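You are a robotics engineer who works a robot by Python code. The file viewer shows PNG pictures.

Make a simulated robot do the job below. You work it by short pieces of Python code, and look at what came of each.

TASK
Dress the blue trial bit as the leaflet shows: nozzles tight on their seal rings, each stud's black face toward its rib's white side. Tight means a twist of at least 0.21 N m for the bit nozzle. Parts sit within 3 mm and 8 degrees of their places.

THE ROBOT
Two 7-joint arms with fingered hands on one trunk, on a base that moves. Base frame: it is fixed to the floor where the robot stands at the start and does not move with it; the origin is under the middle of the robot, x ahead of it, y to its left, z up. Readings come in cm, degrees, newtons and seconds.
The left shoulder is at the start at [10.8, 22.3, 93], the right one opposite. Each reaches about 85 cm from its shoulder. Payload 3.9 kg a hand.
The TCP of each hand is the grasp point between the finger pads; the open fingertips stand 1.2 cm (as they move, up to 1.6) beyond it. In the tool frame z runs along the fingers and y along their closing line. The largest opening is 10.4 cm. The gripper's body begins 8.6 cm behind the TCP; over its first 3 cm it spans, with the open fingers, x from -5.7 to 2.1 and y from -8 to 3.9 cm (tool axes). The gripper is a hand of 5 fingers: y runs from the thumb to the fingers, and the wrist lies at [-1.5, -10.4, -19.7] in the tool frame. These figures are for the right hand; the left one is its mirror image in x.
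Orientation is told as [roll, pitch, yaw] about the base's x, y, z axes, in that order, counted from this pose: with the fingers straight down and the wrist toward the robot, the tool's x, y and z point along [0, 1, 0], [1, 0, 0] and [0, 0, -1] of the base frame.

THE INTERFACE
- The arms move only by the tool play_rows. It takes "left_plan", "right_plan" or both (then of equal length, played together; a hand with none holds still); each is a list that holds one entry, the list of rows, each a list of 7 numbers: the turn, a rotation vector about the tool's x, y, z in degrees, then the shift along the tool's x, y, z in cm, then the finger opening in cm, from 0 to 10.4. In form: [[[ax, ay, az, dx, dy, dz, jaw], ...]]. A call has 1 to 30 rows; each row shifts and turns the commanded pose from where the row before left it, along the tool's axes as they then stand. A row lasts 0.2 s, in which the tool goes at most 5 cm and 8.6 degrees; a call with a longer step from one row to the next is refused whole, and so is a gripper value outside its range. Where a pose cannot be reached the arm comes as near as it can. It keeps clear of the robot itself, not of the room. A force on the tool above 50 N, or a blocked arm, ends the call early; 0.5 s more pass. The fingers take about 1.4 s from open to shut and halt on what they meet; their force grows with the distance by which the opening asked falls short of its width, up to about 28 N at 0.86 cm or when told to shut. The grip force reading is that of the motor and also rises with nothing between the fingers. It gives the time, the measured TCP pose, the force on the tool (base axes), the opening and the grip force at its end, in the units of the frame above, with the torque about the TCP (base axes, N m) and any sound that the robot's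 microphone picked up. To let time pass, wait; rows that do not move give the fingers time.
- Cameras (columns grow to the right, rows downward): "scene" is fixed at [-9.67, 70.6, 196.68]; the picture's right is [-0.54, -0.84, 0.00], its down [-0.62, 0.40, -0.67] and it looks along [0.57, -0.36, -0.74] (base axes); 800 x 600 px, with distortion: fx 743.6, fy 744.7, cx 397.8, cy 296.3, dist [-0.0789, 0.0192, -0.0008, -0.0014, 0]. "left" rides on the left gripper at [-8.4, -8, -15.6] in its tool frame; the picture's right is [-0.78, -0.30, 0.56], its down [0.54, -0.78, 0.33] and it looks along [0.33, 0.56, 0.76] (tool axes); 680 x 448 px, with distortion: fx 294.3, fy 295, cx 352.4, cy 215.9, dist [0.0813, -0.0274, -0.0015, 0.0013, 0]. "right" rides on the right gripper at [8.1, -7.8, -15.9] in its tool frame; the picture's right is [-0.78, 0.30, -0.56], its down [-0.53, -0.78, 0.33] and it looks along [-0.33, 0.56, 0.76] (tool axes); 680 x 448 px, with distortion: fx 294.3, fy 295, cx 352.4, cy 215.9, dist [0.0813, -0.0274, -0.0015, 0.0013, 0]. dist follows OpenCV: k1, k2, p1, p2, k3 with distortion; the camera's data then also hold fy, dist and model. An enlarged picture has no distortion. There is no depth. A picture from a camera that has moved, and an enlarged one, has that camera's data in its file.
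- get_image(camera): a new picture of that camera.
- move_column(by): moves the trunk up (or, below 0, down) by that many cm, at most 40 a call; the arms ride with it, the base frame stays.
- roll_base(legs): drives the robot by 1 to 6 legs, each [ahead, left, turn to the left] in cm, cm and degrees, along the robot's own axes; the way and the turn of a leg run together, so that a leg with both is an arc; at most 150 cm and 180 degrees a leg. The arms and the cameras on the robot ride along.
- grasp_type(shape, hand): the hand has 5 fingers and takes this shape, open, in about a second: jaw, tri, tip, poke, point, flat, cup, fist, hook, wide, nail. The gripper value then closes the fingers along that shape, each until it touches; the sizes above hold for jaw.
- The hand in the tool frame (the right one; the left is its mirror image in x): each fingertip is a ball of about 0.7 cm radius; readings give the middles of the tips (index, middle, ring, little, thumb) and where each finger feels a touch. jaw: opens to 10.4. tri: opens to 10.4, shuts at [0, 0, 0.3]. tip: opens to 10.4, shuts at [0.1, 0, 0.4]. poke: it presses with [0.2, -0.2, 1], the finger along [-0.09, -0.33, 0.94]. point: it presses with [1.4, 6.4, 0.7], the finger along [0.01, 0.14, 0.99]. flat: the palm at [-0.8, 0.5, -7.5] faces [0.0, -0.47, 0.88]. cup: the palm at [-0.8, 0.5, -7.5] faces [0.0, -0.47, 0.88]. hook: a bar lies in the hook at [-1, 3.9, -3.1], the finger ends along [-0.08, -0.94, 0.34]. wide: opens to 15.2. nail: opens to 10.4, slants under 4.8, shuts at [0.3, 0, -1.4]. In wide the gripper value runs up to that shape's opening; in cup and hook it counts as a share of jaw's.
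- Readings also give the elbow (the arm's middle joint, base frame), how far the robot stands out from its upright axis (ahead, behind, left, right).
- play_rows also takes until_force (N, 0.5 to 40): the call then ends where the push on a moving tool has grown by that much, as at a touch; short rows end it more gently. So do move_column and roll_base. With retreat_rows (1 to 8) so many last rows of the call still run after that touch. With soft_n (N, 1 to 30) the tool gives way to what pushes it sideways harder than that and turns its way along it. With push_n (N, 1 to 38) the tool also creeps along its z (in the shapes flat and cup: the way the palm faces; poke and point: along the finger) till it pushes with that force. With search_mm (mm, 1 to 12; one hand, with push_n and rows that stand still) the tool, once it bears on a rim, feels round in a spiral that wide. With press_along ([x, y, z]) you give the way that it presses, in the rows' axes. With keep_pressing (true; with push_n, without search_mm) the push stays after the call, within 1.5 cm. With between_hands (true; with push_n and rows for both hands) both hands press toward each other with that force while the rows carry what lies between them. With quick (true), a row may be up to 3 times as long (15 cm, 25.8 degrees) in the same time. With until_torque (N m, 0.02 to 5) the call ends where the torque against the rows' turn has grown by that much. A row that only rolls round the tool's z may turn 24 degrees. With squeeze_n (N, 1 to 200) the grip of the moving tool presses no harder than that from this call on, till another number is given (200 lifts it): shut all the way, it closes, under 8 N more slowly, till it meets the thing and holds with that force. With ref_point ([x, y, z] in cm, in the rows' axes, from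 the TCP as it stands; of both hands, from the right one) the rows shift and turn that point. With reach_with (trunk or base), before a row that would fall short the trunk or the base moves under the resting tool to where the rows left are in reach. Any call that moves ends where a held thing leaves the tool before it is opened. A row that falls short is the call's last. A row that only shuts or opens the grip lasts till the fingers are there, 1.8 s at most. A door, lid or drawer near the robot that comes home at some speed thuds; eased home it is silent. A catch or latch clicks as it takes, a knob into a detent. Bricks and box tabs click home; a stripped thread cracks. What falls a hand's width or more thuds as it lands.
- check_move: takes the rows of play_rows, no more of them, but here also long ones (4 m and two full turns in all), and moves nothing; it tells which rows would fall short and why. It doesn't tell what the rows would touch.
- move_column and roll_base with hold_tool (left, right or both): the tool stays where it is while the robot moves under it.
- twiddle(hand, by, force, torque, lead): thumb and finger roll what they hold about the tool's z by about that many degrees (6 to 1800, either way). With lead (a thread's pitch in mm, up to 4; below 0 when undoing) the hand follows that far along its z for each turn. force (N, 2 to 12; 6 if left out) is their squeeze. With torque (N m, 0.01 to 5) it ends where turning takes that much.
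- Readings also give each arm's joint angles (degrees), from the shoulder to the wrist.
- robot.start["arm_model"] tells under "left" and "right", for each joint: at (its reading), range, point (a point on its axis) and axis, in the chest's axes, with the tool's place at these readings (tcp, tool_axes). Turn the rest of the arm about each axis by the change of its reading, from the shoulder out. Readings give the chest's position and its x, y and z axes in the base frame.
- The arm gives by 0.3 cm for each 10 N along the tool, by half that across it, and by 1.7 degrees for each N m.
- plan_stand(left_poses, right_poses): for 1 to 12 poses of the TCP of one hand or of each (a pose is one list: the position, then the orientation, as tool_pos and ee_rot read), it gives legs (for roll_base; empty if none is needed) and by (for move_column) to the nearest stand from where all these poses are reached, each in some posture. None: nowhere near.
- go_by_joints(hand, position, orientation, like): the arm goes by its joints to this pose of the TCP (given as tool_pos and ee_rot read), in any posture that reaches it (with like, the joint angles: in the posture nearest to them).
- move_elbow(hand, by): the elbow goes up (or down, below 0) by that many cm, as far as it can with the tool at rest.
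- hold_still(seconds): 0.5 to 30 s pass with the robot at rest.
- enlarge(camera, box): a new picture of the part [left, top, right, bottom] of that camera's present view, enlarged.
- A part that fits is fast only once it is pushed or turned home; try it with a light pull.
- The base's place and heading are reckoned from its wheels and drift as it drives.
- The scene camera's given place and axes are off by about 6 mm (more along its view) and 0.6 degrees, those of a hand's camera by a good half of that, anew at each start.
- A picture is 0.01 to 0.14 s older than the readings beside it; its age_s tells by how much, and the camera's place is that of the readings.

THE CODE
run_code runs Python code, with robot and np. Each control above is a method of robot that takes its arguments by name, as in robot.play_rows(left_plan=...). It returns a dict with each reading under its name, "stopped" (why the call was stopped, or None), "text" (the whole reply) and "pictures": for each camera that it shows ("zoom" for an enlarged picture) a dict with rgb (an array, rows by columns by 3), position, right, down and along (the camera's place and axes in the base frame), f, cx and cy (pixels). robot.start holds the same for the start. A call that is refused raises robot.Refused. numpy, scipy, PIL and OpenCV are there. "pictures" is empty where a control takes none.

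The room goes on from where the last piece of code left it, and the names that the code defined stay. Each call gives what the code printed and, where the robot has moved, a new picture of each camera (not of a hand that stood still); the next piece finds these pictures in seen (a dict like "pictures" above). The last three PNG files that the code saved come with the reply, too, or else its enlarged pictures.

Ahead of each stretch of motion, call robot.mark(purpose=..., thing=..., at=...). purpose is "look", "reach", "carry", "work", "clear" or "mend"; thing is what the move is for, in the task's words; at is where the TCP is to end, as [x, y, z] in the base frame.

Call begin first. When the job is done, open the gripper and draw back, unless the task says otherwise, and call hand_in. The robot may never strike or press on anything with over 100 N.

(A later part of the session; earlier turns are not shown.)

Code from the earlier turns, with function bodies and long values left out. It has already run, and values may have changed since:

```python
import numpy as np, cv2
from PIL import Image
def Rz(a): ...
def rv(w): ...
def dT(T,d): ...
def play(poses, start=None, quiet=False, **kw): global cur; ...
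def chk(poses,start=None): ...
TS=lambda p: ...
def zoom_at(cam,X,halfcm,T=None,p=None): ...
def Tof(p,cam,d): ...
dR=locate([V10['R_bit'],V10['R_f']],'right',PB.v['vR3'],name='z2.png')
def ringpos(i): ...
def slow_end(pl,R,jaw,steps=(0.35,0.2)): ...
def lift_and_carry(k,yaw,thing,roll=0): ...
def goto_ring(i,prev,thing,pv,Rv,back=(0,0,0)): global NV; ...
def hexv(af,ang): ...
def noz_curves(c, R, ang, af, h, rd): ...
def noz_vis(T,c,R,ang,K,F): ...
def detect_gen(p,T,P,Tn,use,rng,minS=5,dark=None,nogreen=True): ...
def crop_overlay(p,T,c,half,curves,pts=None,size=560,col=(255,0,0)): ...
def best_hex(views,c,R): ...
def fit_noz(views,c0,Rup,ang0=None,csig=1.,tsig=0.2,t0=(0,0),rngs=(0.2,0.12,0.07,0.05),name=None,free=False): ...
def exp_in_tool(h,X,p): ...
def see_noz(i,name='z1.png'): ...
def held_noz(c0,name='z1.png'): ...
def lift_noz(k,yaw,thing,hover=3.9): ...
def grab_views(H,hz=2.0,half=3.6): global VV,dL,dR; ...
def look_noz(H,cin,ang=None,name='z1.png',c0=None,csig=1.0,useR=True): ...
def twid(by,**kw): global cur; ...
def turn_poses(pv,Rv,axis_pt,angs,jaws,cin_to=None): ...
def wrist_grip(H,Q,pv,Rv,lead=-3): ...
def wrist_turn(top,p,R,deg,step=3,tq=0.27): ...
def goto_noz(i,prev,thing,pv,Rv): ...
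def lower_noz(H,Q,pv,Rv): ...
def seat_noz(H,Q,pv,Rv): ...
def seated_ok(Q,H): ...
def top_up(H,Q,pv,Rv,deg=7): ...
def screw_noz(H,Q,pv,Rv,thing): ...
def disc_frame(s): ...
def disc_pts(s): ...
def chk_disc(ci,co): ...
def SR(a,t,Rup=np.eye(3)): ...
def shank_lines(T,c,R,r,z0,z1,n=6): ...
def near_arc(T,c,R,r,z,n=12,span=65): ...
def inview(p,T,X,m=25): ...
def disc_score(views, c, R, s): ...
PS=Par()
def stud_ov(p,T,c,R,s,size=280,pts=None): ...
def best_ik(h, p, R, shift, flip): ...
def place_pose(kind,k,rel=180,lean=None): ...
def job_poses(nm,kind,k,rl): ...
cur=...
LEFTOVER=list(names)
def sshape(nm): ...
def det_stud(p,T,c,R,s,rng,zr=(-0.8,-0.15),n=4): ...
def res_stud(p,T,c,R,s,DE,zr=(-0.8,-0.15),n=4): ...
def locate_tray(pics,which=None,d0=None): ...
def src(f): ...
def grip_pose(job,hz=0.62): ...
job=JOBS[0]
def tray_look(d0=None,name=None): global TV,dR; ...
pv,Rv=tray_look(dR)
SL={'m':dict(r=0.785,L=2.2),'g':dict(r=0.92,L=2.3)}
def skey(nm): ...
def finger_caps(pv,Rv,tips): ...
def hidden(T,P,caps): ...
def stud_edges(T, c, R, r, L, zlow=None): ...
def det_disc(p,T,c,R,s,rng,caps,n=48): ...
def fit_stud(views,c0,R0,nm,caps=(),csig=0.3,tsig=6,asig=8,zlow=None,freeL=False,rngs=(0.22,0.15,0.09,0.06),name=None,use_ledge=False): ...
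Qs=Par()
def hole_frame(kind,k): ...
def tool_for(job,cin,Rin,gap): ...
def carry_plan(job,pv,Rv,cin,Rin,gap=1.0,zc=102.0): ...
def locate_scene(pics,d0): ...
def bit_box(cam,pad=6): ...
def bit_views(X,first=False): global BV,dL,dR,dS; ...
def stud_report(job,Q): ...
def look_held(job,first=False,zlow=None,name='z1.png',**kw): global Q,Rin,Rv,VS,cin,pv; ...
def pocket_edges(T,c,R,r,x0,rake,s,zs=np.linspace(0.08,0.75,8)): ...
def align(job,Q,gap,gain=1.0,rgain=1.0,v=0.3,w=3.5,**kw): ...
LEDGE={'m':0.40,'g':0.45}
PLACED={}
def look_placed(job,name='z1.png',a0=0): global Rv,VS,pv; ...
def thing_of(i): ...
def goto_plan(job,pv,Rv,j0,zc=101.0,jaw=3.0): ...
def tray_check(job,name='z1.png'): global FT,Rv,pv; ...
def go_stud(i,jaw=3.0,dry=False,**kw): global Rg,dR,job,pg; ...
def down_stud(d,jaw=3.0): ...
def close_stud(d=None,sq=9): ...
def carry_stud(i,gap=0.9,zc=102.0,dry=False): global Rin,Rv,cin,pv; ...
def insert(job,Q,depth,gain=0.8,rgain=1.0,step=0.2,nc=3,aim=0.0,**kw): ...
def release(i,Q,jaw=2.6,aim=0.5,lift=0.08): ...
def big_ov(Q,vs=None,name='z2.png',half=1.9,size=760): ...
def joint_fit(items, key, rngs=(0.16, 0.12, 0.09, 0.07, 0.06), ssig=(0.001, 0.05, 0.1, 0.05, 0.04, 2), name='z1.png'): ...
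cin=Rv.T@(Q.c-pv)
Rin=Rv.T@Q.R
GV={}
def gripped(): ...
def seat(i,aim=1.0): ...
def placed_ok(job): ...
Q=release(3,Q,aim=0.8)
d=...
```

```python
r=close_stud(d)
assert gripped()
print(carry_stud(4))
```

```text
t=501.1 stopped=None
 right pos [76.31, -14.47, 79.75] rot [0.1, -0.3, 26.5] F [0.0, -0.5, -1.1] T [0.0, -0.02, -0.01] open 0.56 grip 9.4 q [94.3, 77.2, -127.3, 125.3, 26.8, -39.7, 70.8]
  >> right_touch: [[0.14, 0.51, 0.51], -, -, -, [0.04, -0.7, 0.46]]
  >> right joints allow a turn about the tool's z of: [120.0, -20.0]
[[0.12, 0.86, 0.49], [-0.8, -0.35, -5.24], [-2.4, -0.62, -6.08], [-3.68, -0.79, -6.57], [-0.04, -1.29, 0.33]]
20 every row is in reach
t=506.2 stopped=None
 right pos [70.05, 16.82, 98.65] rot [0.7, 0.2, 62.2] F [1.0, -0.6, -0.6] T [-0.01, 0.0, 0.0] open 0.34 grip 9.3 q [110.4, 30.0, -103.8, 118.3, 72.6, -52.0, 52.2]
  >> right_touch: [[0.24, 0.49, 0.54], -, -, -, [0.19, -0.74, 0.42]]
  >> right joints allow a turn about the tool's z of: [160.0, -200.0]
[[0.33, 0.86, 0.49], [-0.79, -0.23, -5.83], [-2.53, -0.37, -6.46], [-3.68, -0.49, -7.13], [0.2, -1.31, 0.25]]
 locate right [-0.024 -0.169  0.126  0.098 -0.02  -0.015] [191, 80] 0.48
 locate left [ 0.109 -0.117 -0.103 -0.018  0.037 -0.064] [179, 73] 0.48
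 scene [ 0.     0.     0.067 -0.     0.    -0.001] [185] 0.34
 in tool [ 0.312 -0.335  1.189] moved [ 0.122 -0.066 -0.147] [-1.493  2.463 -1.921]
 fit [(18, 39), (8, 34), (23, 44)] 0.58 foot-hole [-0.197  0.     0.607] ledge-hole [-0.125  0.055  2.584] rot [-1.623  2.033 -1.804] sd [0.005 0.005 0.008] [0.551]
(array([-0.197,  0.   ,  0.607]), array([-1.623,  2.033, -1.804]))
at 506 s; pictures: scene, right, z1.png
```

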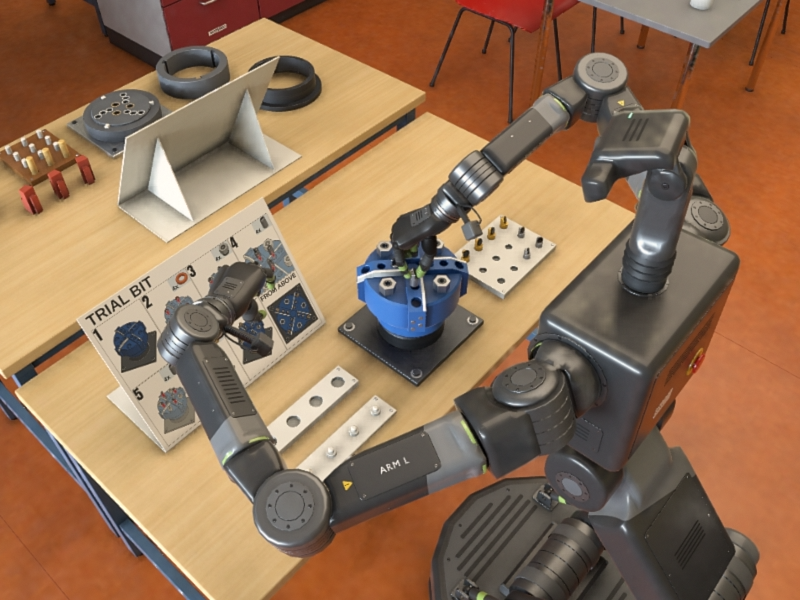

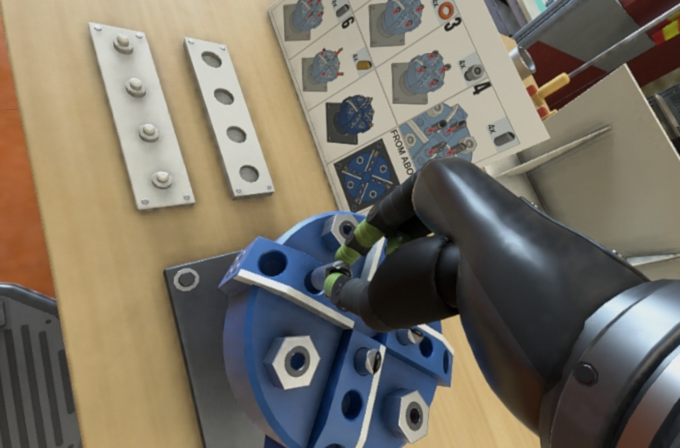

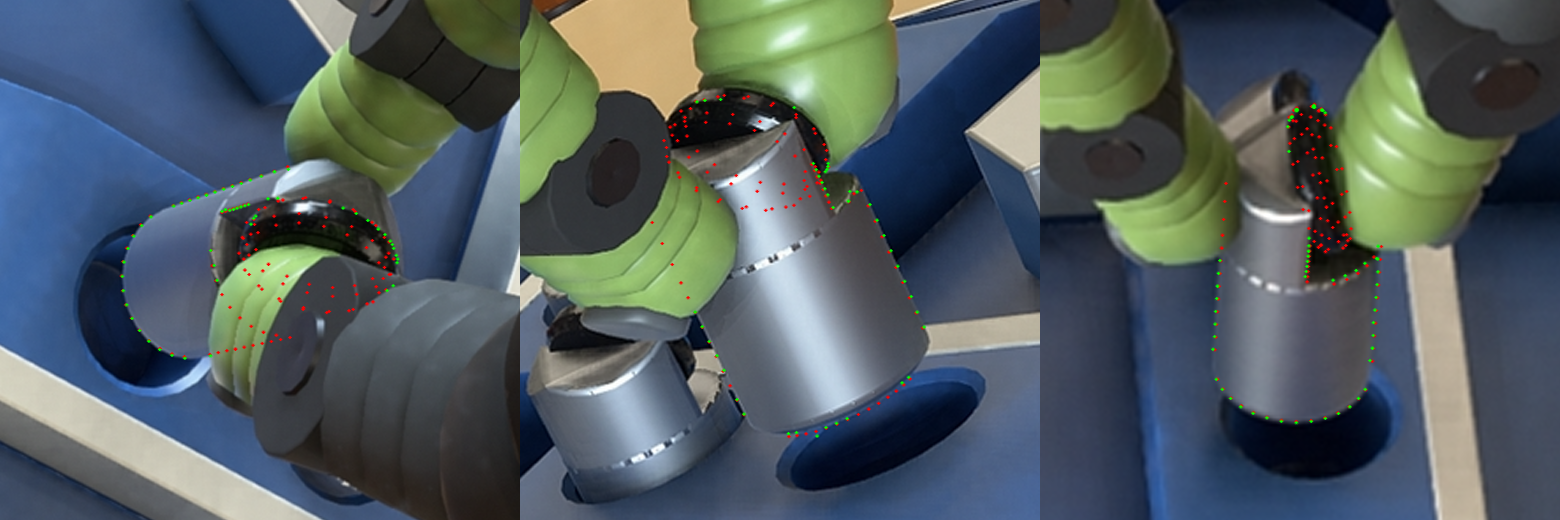

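```python
print(seat(4))
```

```text
fit [(18, 39), (8, 34), (23, 44)] 0.58 foot-hole [-0.197  0.     0.607] ledge-hole [-0.125  0.055  2.584] rot [-1.623  2.033 -1.804] sd [0.005 0.005 0.008] [0.551]
t=507.0 stopped=None
 right pos [69.76, 16.9, 98.33] rot [-1.1, 2.0, 63.9] F [0.2, -0.3, -1.0] T [-0.02, -0.01, 0.02] open 0.48 grip 8.9 q [110.7, 28.4, -104.2, 117.2, 74.3, -53.1, 49.5]
  >> right_touch: [[0.18, 0.46, 0.48], -, -, -, [0.22, -0.67, 0.4]]
  >> right joints allow a turn about the tool's z of: [140.0, -190.0]
 locate right [-0.076 -0.101  0.051  0.013  0.028  0.   ] [176, 66] 0.45
 locate left [ 0.123 -0.12  -0.109 -0.032  0.021 -0.072] [173, 64] 0.48
 scene [ 0.     0.     0.089  0.     0.001 -0.005] [180] 0.39
 in tool [ 0.263 -0.367  1.121] moved [-0.049 -0.031 -0.069] [ 0.014 -1.303  2.154]
 fit [(16, 40), (9, 40), (21, 42)] 0.57 foot-hole [0.031 0.02  0.3  ] ledge-hole [-0.009  0.015  2.279] rot [ 0.135 -1.156  2.063] sd [0.005 0.005 0.007] [0.547]
t=510.1 stopped=stopped in row 12 (right hand): the force on the tool changed by as much as was asked; the commanded pose now lies on the row's line, as far along as the tool got
 right pos [69.85, 16.93, 96.39] rot [-1.1, 1.2, 62.9] F [-0.1, -1.2, 1.2] T [-0.01, 0.01, 0.0] open 0.48 grip 8.8 q [108.5, 28.2, -106.0, 117.9, 68.7, -52.0, 53.5]
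  >> right_touch: [[0.18, 0.41, 0.47], -, -, -, [0.22, -0.86, 0.39]]
  >> right joints allow a turn about the tool's z of: [150.0, -200.0]
  >> stopped in row 12 (right hand): the force on the tool changed by as much as was asked; the commanded pose now lies on the row's line, as far along as the tool got
 locate right [ 0.021 -0.14   0.071  0.089  0.062 -0.09 ] [153, 48] 0.47
 locate left [ 0.14  -0.181 -0.128 -0.08  -0.023 -0.019] [157, 56] 0.46
 scene [ 0.     0.     0.089 -0.     0.001 -0.003] [160] 0.37
 in tool [ 0.295 -0.41   1.09 ] moved [ 0.032 -0.044 -0.03 ] [ 0.204  1.349 -1.622]
 fit [(17, 15), (9, 10), (25, 11)] 0.67 foot-hole [-0.08   0.011 -1.607] ledge-hole [-0.043 -0.002  0.372] rot [ 0.383  1.09  -0.557] sd [0.011 0.012 0.013] [0.729]
(array([-0.08 ,  0.011, -1.607]), array([ 0.383,  1.09 , -0.557]))
at 510 s; pictures: scene, right, z1.png
```

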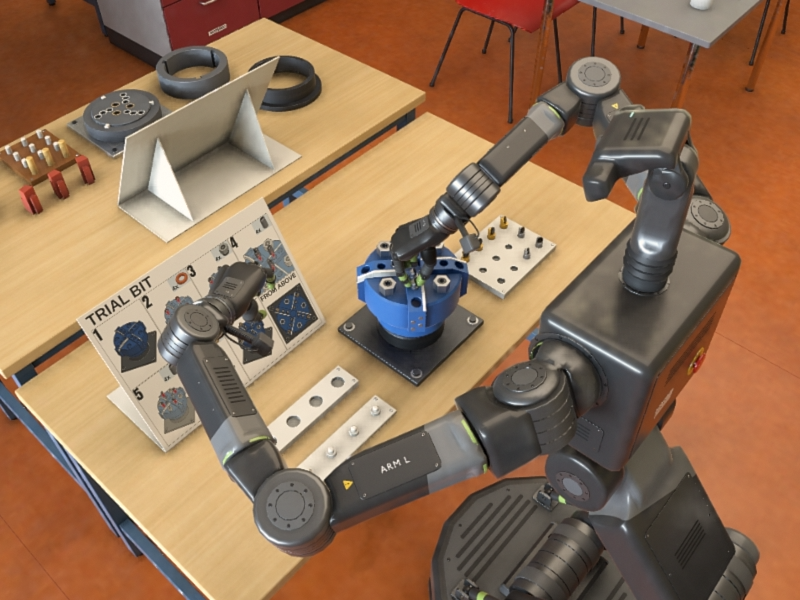

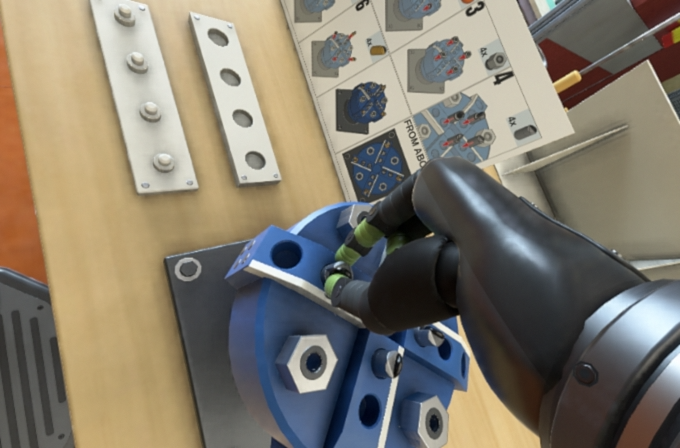

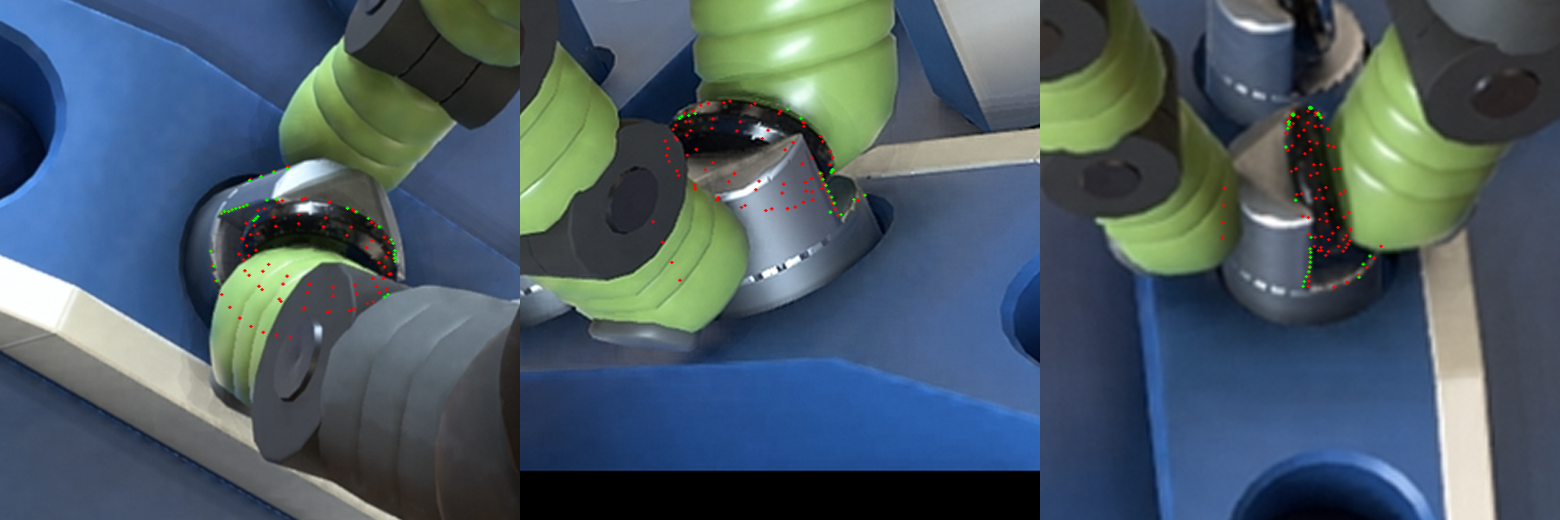

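```python
Q=release(4,Q,aim=1.2);Image.fromarray(np.hstack(Q.ims)).save('z0.png')
if placed_ok(job):
    d=go_stud(5)
    if d is not False: d=down_stud(d)
```

```text
t=512.2 stopped=None
 right pos [69.82, 16.86, 98.68] rot [-1.2, 0.9, 64.4] F [-0.5, -0.1, 0.0] T [0.0, -0.02, -0.02] open 2.56 grip 0.1 q [110.6, 29.1, -104.0, 118.0, 73.1, -52.5, 49.8]
  >> right joints allow a turn about the tool's z of: [140.0, -190.0]
 locate right [ 0.    -0.202 -0.062  0.141  0.024 -0.063] [160, 61] 0.51
 locate left [ 0.158 -0.197 -0.116 -0.094 -0.036 -0.007] [181, 83] 0.42
 scene [ 0.     0.     0.065  0.    -0.    -0.   ] [174] 0.38
 fit [(33, 22), (17, 13), (40, 17)] 0.6 foot-hole [-0.034 -0.002 -1.608] ledge-hole [-0.024  0.005  0.372] rot [-0.19   0.296 -0.568] sd [0.008 0.007 0.01 ] [0.552]
('m3', 2, 1, 180) 18 every row is in reach
t=516.9 stopped=None
 right pos [83.97, -22.6, 82.15] rot [-0.1, 0.2, 15.6] F [-0.1, 0.0, 0.7] T [-0.04, 0.04, -0.02] open 2.56 grip 0.1 q [94.9, 81.8, -119.5, 111.5, 46.8, -37.2, 54.3]
  >> right joints allow a turn about the tool's z of: [140.0, -10.0]
 tray [-0.19   0.07   0.029  0.1    0.282  0.102] 7 0.71
 seen [ 83.802 -22.595  82.186] [-0.315  0.062 15.696] to go [0.119 0.151 2.327] turn [-0.062  0.315 -0.056] own fit [-0.001 -0.022 -0.001] [1.212] [(36, 28)]
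t=518.3 stopped=None
 right pos [83.89, -22.58, 79.91] rot [-0.3, 0.4, 15.7] F [0.1, 0.2, 0.3] T [0.01, -0.05, -0.01] open 2.56 grip 0.0 q [91.2, 79.5, -119.8, 109.2, 42.2, -34.4, 59.0]
  >> right joints allow a turn about the tool's z of: [140.0, -10.0]
 tray [-0.172  0.053 -0.055  0.126  0.167  0.008] 5 0.55
 seen [ 83.939 -22.427  79.875] [-0.378  0.201 15.814] to go [-0.019 -0.028  0.018] turn [-0.201  0.378  0.063] own fit [ 0.002 -0.016 -0.001] [1.267] [(32, 28)]
at 518 s; pictures: scene, right, z0.png, z1.png
```

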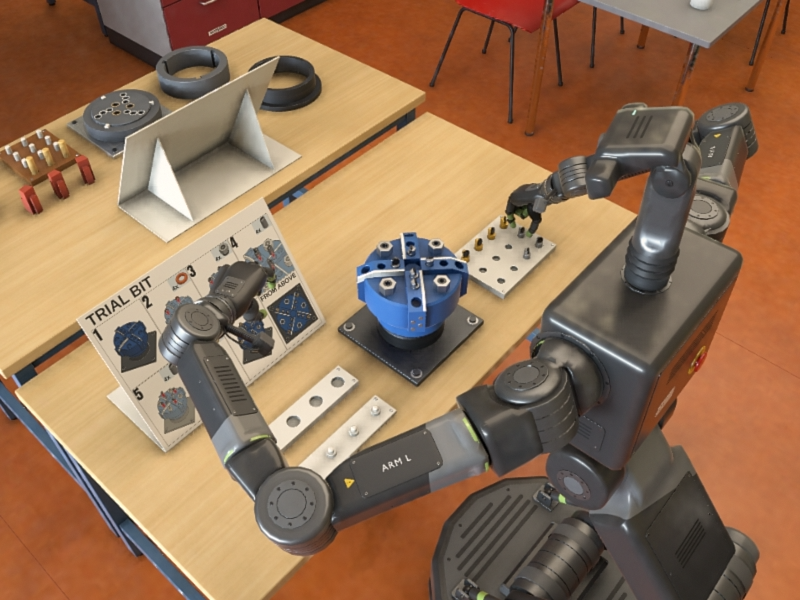

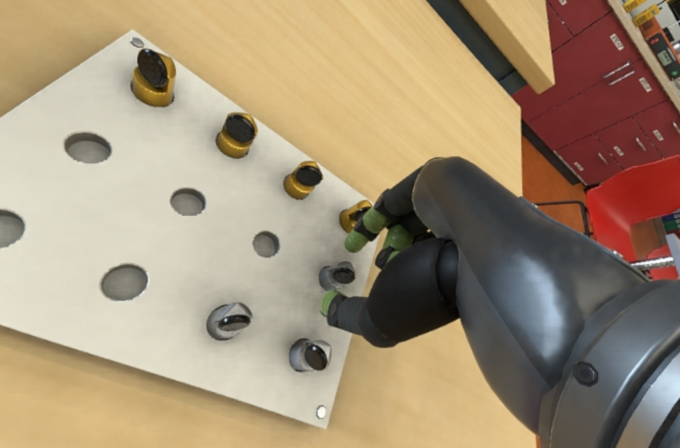

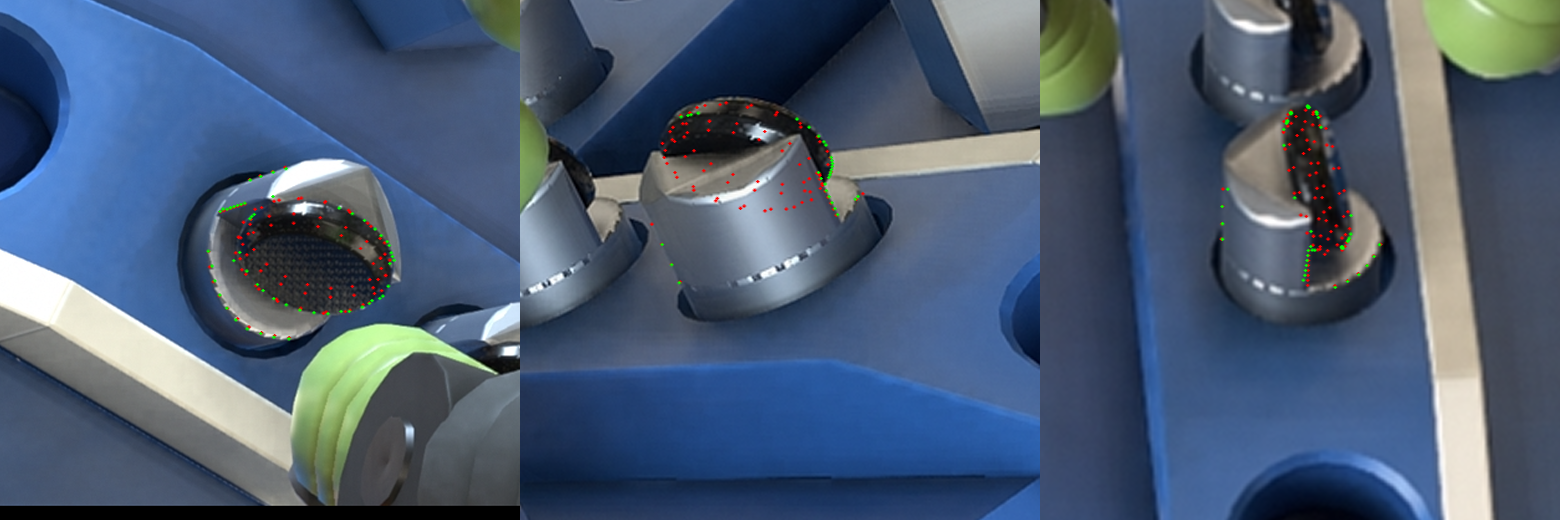

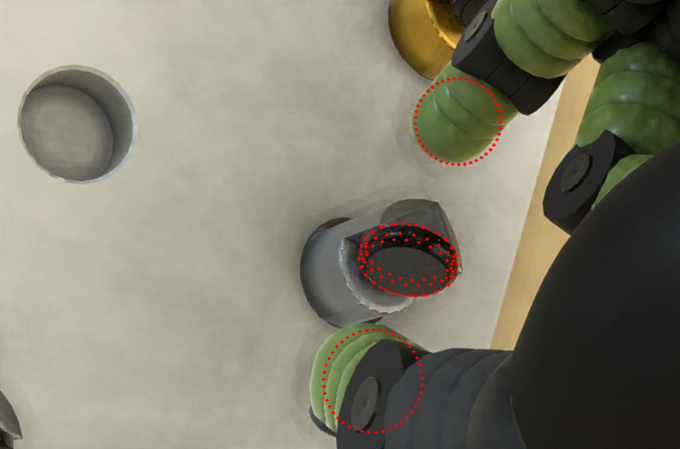

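```python
ps_=zoom_at('scene',PS.v['g1'][:3],5)
for nm in ('g0','g1','g2'):
    p=zoom_at('right',PS.v[nm][:3],2.2);GV.setdefault(nm,[]);GV[nm]=[v for v in GV[nm] if v[0]['rgb'].shape[1]==680]+[(p,Tof(p,'right',dR)),(ps_,dT(TS(ps_),Qs.v['d']))]
GV['g3']=GV['g3'][:1]
def carry_stud(i,gap=0.9,zc=102.0,dry=False):
    global cin,Rin,pv,Rv
    x=PS.v[job[0]];H,RH=hole_frame(job[1],job[2]);cin=Rv.T@(x[:3]-pv)+[0.05,-0.02,0.1];Rin=Rv.T@Rz(x[3])@rv([-1,1.9,-1] if job[3]==180 else [0.5,5,0])
    lift=[(pv+[0,0,s],Rv,0) for s in (0.4,1.1,2.0)]
    pl=lift+carry_plan(job,lift[-1][0],Rv,cin,Rin,gap,zc);c=chk({'right':pl},{'right':(pv,Rv)});print(len(pl),c)
    if dry or not c.startswith('every'): return False
    robot.mark(purpose='carry',thing=thing_of(i),at=[float(v) for v in tool_for(job,cin,Rin,-1.6)[0]])
    r=play({'right':pl},{'right':(pv,Rv)});LEFTOVER.remove(job[0]);print(cur['right_fingertips'])
    assert r['stopped'] is None
    return look_held(job,True,rngs=(0.3,0.22,0.15,0.1,0.07,0.06))
r=close_stud(d)
assert gripped()
print(carry_stud(5))
```

```text
t=519.8 stopped=None
 right pos [83.91, -22.59, 79.92] rot [-0.3, 0.4, 15.7] F [0.3, 0.2, -1.0] T [0.01, 0.02, 0.03] open 1.1 grip 8.9 q [91.2, 79.5, -119.8, 109.2, 42.1, -34.4, 59.1]
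  >> left_mean force: [-0.08, 0.02, 0.18]
  >> right_mean force: [-0.15, -0.08, -0.06]
  >> right_touch: [[0.12, 0.41, 0.43], -, -, -, [-0.05, -0.72, 0.29]]
  >> right joints allow a turn about the tool's z of: [140.0, -10.0]
[[0.07, 0.78, 0.29], [-0.85, -0.46, -5.15], [-2.56, -0.65, -6.07], [-3.67, -0.73, -6.63], [0.03, -1.26, 0.15]]
22 every row is in reach
t=525.3 stopped=None
 right pos [77.92, 18.72, 99.15] rot [-1.0, 2.3, -27.1] F [0.1, 0.1, -1.1] T [-0.01, 0.02, 0.0] open 1.0 grip 9.1 q [109.1, 4.0, -102.2, 87.1, 78.3, -100.3, 123.1]
  >> right_touch: [[0.16, 0.39, 0.46], -, -, -, [0.09, -0.75, 0.35]]
  >> right joints allow a turn about the tool's z of: [80.0, -210.0]
[[0.07, 0.78, 0.29], [-0.79, -0.32, -5.95], [-2.53, -0.4, -6.5], [-3.76, -0.48, -6.99], [0.09, -1.38, 0.18]]
 locate right [-0.021  0.194 -0.018 -0.154 -0.023 -0.136] [168, 71] 0.5
 locate left [ 0.204 -0.129 -0.053 -0.061  0.047  0.073] [190, 85] 0.49
 scene [ 0.     0.     0.011  0.001 -0.001 -0.007] [219] 0.45
 in tool [ 0.058 -0.397  1.154] moved [-0.08  -0.053 -0.024] [-0.142  1.824  2.133]
 fit [(23, 39), (6, 49), (0, 21)] 0.46 foot-hole [-0.201  0.162  1.138] ledge-hole [-0.146  0.183  3.117] rot [-0.576  1.599  2.066] sd [0.006 0.01  0.01 ] [1.031]
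(array([-0.201,  0.162,  1.138]), array([-0.576,  1.599,  2.066]))
at 525 s; pictures: scene, right, z1.png
```

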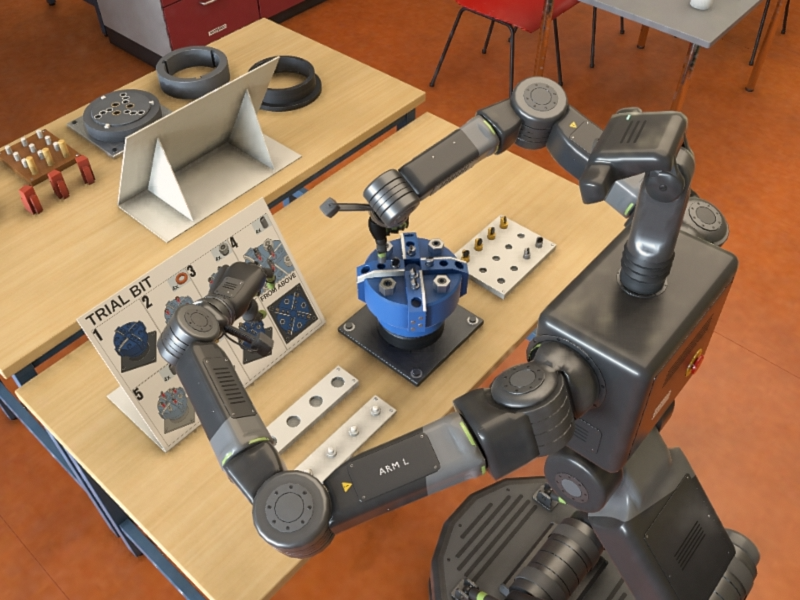

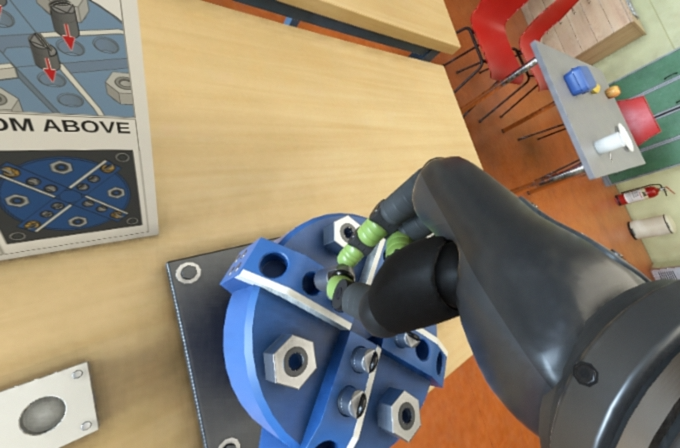

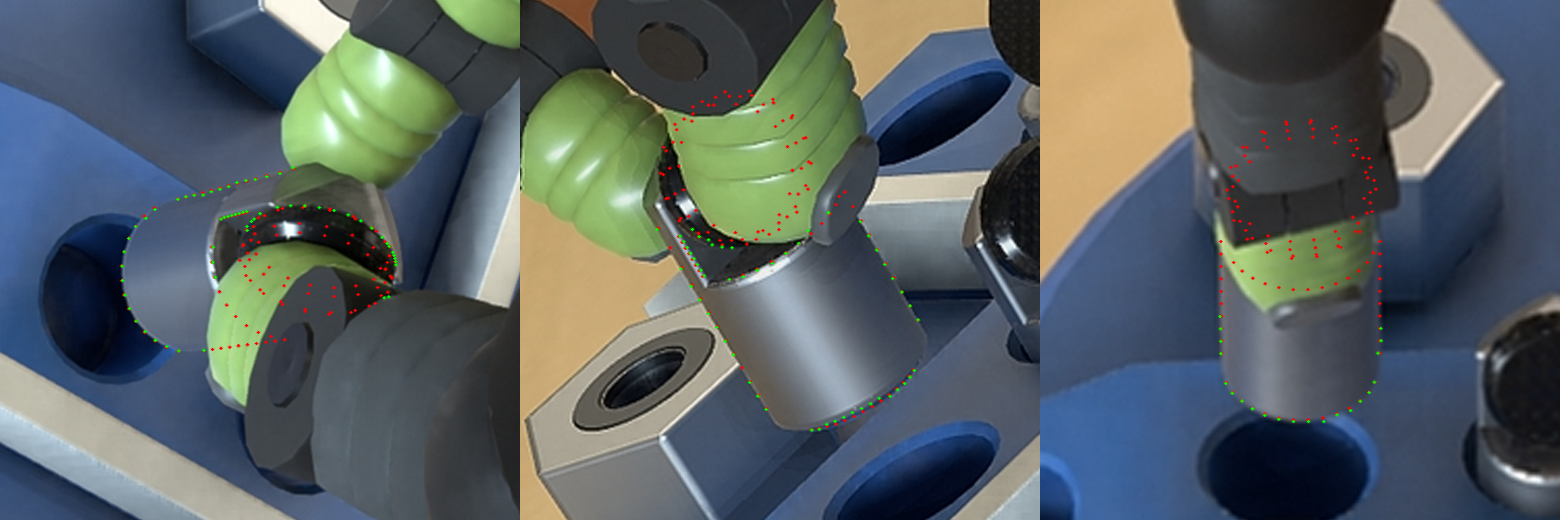

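```python
print(seat(5))
```

```text
fit [(23, 39), (6, 49), (0, 21)] 0.46 foot-hole [-0.201  0.162  1.138] ledge-hole [-0.146  0.183  3.117] rot [-0.576  1.599  2.066] sd [0.006 0.01  0.01 ] [1.031]
t=526.4 stopped=None
 right pos [77.88, 18.96, 98.28] rot [-1.7, 3.9, -29.0] F [0.8, 0.2, -0.3] T [0.02, -0.02, -0.01] open 1.0 grip 9.0 q [107.7, 3.3, -102.0, 85.0, 79.1, -100.5, 123.5]
  >> right_touch: [[0.11, 0.5, 0.39], -, -, -, [0.03, -0.86, 0.26]]
  >> right joints allow a turn about the tool's z of: [70.0, -210.0]
 locate right [ 0.004  0.166 -0.034 -0.071 -0.134 -0.05 ] [145, 55] 0.61
 locate left [ 0.19  -0.128 -0.033 -0.045  0.085  0.083] [177, 76] 0.49
 scene [ 0.     0.     0.02   0.001 -0.001 -0.009] [207] 0.45
 in tool [ 0.074 -0.395  1.144] moved [ 0.016  0.002 -0.01 ] [0.083 0.462 0.74 ]
 fit [(23, 40), (6, 48), (0, 21)] 0.54 foot-hole [ 0.015 -0.009  0.244] ledge-hole [ 0.03  -0.016  2.224] rot [0.185 0.445 0.981] sd [0.006 0.01  0.011] [1.055]
t=529.6 stopped=stopped in row 12 (right hand): the force on the tool changed by as much as was asked; the commanded pose now lies on the row's line, as far along as the tool got
 right pos [77.9, 18.89, 96.28] rot [-1.7, 4.4, -29.1] F [0.0, 0.9, 1.6] T [0.04, 0.01, -0.03] open 1.01 grip 9.2 q [105.7, 3.7, -102.8, 85.4, 77.8, -99.3, 124.2]
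  >> right_touch: [[0.1, 0.46, 0.48], -, -, -, [0.02, -0.74, 0.35]]
  >> right joints allow a turn about the tool's z of: [80.0, -210.0]
  >> stopped in row 12 (right hand): the force on the tool changed by as much as was asked; the commanded pose now lies on the row's line, as far along as the tool got
 locate right [ 0.074  0.073 -0.006  0.016 -0.013 -0.098] [133, 46] 0.69
 locate left [ 0.191 -0.115 -0.003 -0.029  0.103  0.072] [156, 55] 0.5
 scene [ 0.     0.     0.03   0.001 -0.    -0.009] [186] 0.47
 in tool [ 0.155 -0.424  1.013] moved [ 0.08  -0.028 -0.132] [ 0.585 -0.452  0.191]
 fit [(20, 16), (8, 16), (0, 0)] 0.65 foot-hole [-0.028  0.062 -1.53 ] ledge-hole [-0.044  0.035  0.45 ] rot [ 0.771 -0.456  1.145] sd [0.016 0.021 0.02 ] [1.472]
(array([-0.028,  0.062, -1.53 ]), array([ 0.771, -0.456,  1.145]))
at 530 s; pictures: scene, right, z1.png
```

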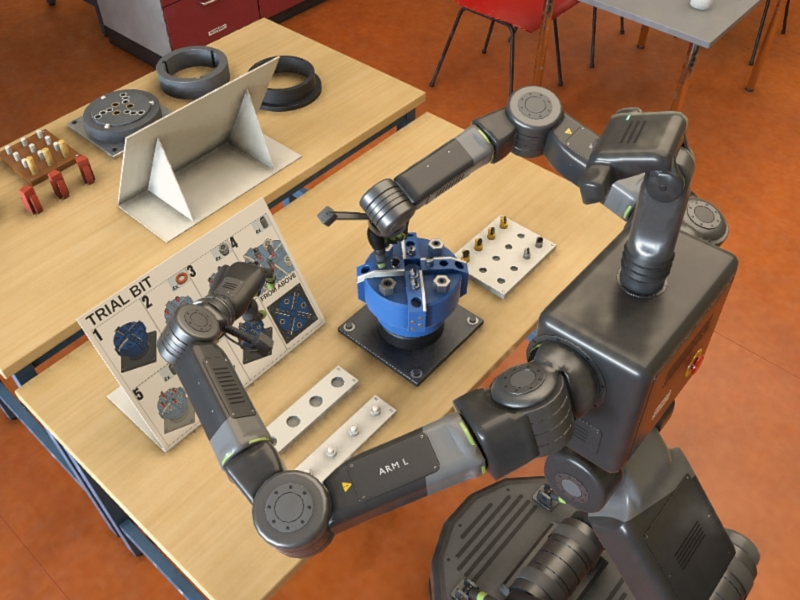

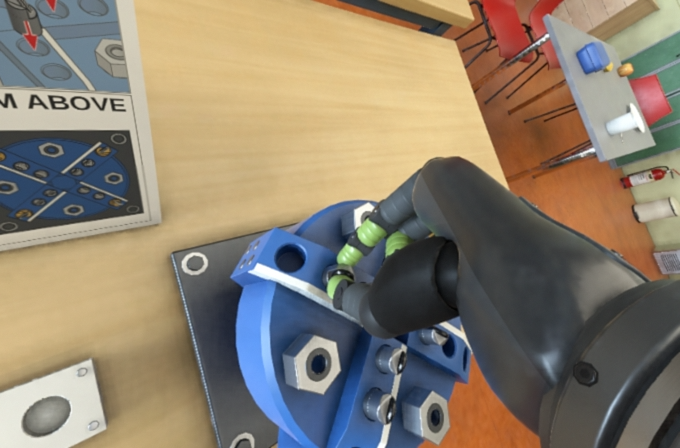

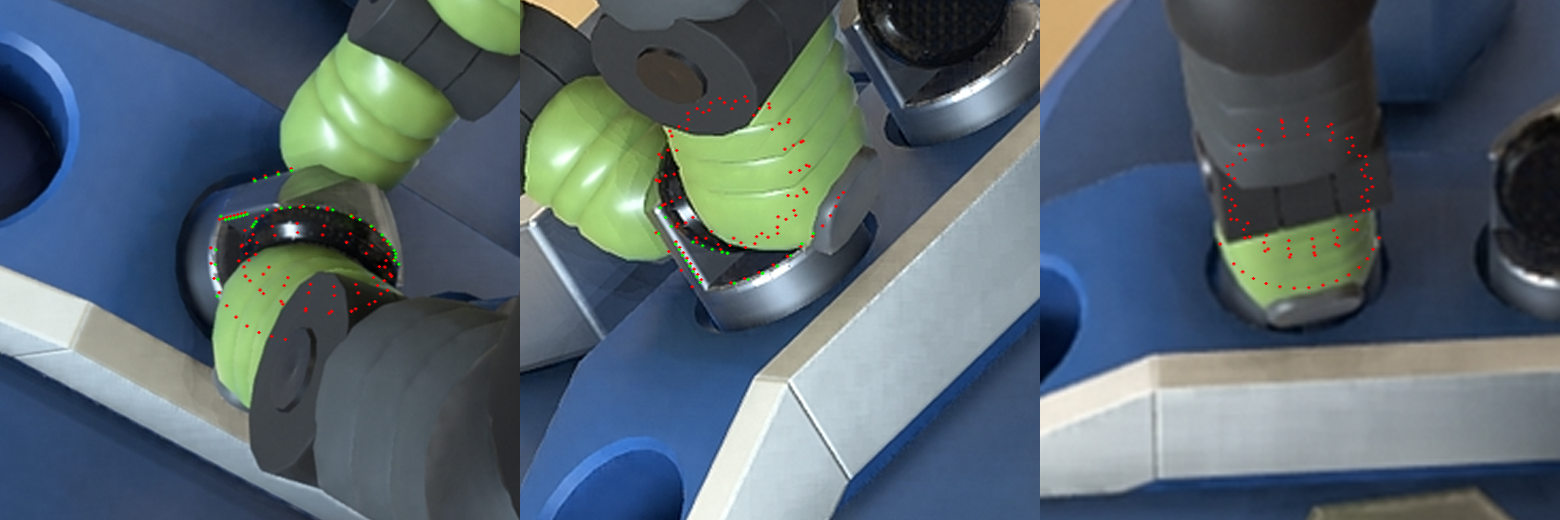

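```python
Q=release(5,Q,aim=1.5);Image.fromarray(np.hstack(Q.ims)).save('z0.png')
if placed_ok(job):
    d=go_stud(6)
    if d is not False: d=down_stud(d)
```

```text
t=531.7 stopped=None
 right pos [77.82, 18.74, 98.71] rot [-1.7, 4.4, -29.1] F [0.7, -0.6, 0.4] T [-0.03, 0.04, 0.0] open 3.19 grip 0.0 q [107.5, 4.1, -101.0, 85.5, 79.1, -101.1, 123.1]
  >> right joints allow a turn about the tool's z of: [70.0, -210.0]
 locate right [ 0.11   0.13  -0.032 -0.137 -0.105 -0.013] [140, 61] 0.7
 locate left [ 0.183 -0.124 -0.03  -0.037  0.103  0.073] [164, 59] 0.5
 scene [ 0.     0.     0.085  0.002  0.    -0.014] [214] 0.5
 fit [(33, 22), (38, 20), (10, 16)] 0.56 foot-hole [ 0.034  0.08  -1.592] ledge-hole [0.015 0.048 0.388] rot [ 0.939 -0.533 -0.689] sd [0.007 0.011 0.009] [0.768]
('f2', 2, 3, 180) 17 every row is in reach
t=536.4 stopped=None
 right pos [77.73, -18.76, 81.95] rot [0.1, -0.1, 38.5] F [-0.5, -0.3, 0.3] T [0.01, -0.02, 0.01] open 2.98 grip 0.0 q [95.6, 87.4, -120.0, 120.3, 59.3, -31.1, 25.1]
  >> right joints allow a turn about the tool's z of: [140.0, 0.0]
 tray [ 0.012  0.118  0.134  0.188 -0.119  0.269] 3 0.57
 seen [ 77.727 -18.757  81.948] [ 0.392 -0.271 38.466] to go [-0.224 -0.212  2.13 ] turn [ 0.272 -0.391 -0.274] own fit [ 0.024 -0.01  -0.002] [2.317] [(26, 26)]
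t=537.7 stopped=None
 right pos [77.66, -19.21, 79.93] rot [0.2, 0.0, 38.5] F [1.0, -0.2, 0.4] T [0.01, -0.04, 0.01] open 2.98 grip 0.0 q [92.7, 86.0, -121.1, 118.1, 55.6, -27.5, 27.8]
  >> right joints allow a turn about the tool's z of: [140.0, 0.0]
 tray [ 0.008  0.032  0.238  0.282 -0.13   0.281] 1 0.69
 seen [ 77.789 -19.107  79.88 ] [ 0.502 -0.275 38.608] to go [ 0.103 -0.034  0.066] turn [ 0.275 -0.502 -0.131] own fit [ 0.029 -0.015 -0.002] [3.623] [(30, 28)]
at 538 s; pictures: scene, right, z0.png, z1.png
```

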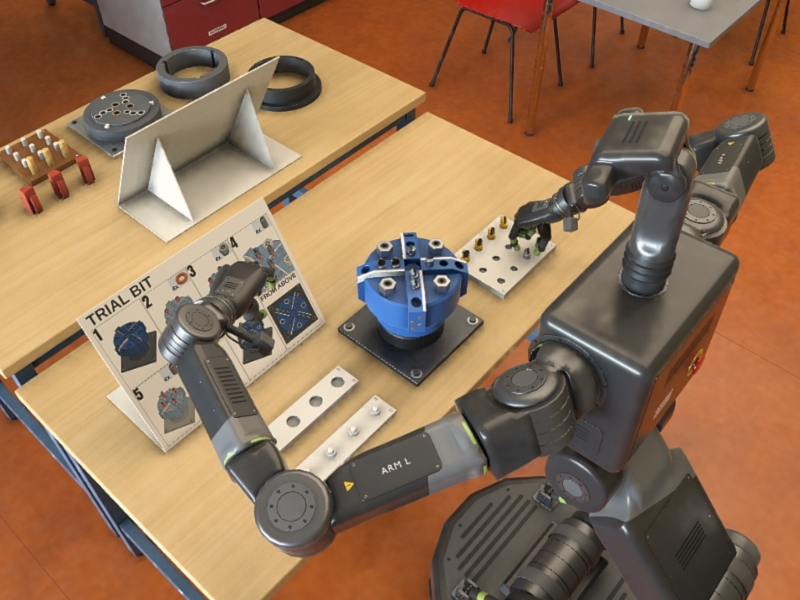

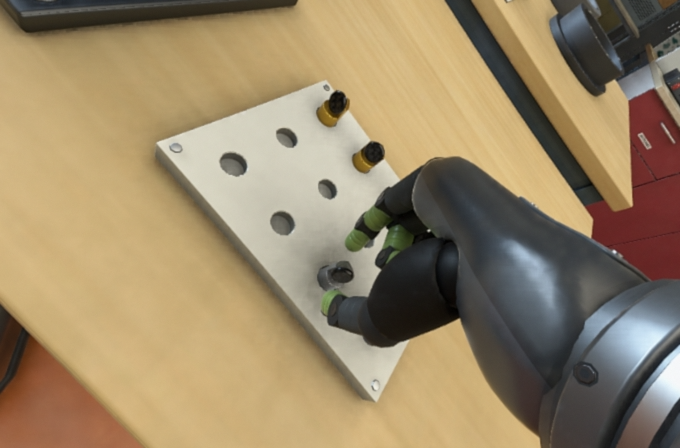

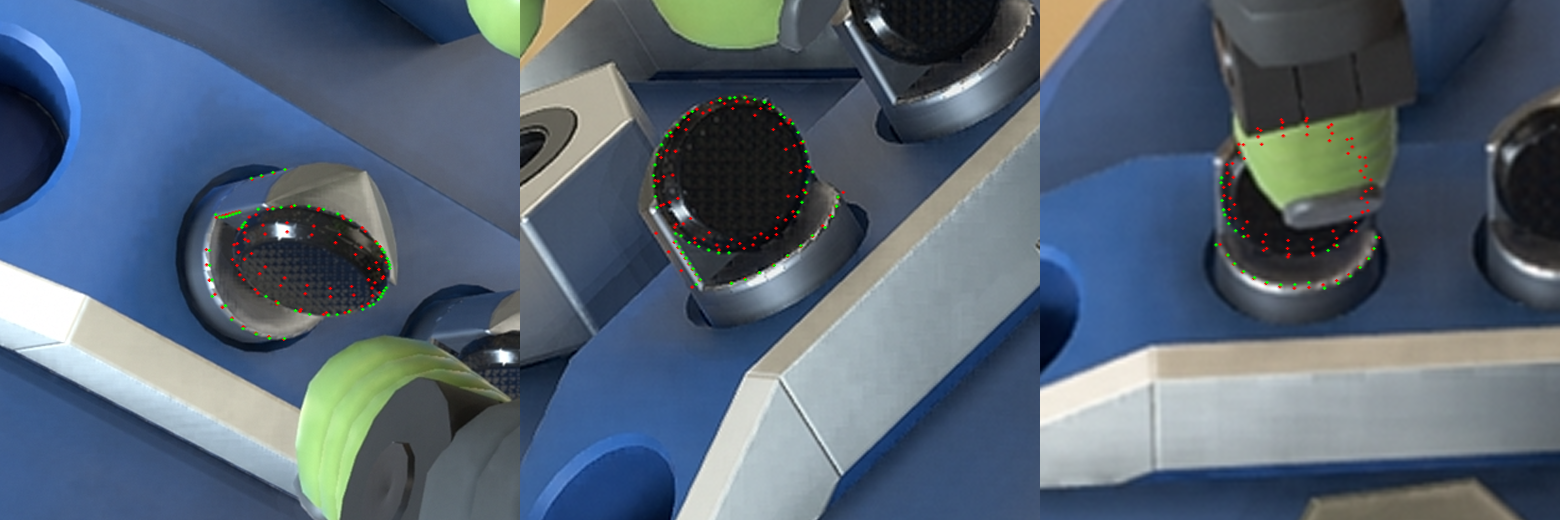

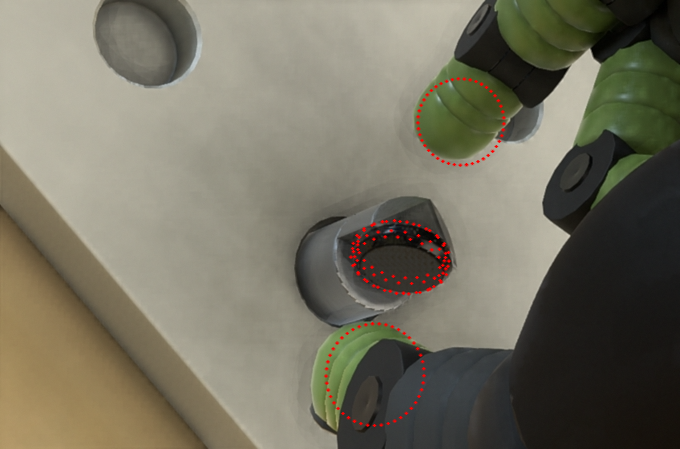

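```python
r=close_stud(d)
assert gripped()
print(carry_stud(6))
```

```text
t=539.6 stopped=None
 right pos [77.54, -19.1, 79.85] rot [0.2, 0.0, 38.5] F [0.8, -0.5, 0.2] T [0.0, 0.0, 0.0] open 0.91 grip 9.1 q [92.7, 86.0, -121.1, 118.3, 55.2, -27.6, 28.1]
  >> right_touch: [[0.09, 0.62, 0.35], -, -, -, [0.05, -0.49, 0.37]]
  >> right joints allow a turn about the tool's z of: [140.0, 0.0]
[[0.09, 0.98, 0.37], [-0.8, -0.39, -5.38], [-2.42, -0.73, -6.09], [-3.51, -0.67, -6.68], [-0.02, -1.04, 0.27]]
24 every row is in reach
t=545.7 stopped=None
 right pos [71.27, 9.24, 98.76] rot [0.1, 2.0, 152.8] F [0.0, 0.5, -0.2] T [-0.03, 0.01, -0.01] open 0.9 grip 8.9 q [103.5, 30.6, -97.9, 91.4, 133.3, -79.9, -80.4]
  >> right_touch: [[0.06, 0.55, 0.33], -, -, -, [0.08, -0.46, 0.45]]
  >> right joints allow a turn about the tool's z of: [260.0, -110.0]
[[0.09, 0.98, 0.37], [-0.71, -0.3, -5.74], [-2.53, -0.4, -6.59], [-3.7, -0.59, -6.98], [0.08, -1.18, 0.22]]
 locate right [ 0.315 -0.105  0.165 -0.01  -0.017 -0.081] [162, 74] 0.55
 locate left [ 0.148 -0.08  -0.056 -0.024  0.045 -0.135] [171, 26] 0.5
 scene [ 0.     0.     0.135  0.003 -0.002  0.003] [206] 0.54
 in tool [ 0.06  -0.209  1.294] moved [-0.183  0.15   0.069] [-0.079  1.65  -1.493]
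 fit [(17, 36), (16, 42), (0, 28)] 0.53 foot-hole [-0.656  0.368  0.687] ledge-hole [-0.612  0.39   2.667] rot [-0.642  1.257 -1.558] sd [0.004 0.007 0.007] [0.679]
(array([-0.656,  0.368,  0.687]), array([-0.642,  1.257, -1.558]))
at 546 s; pictures: scene, right, z1.png
```

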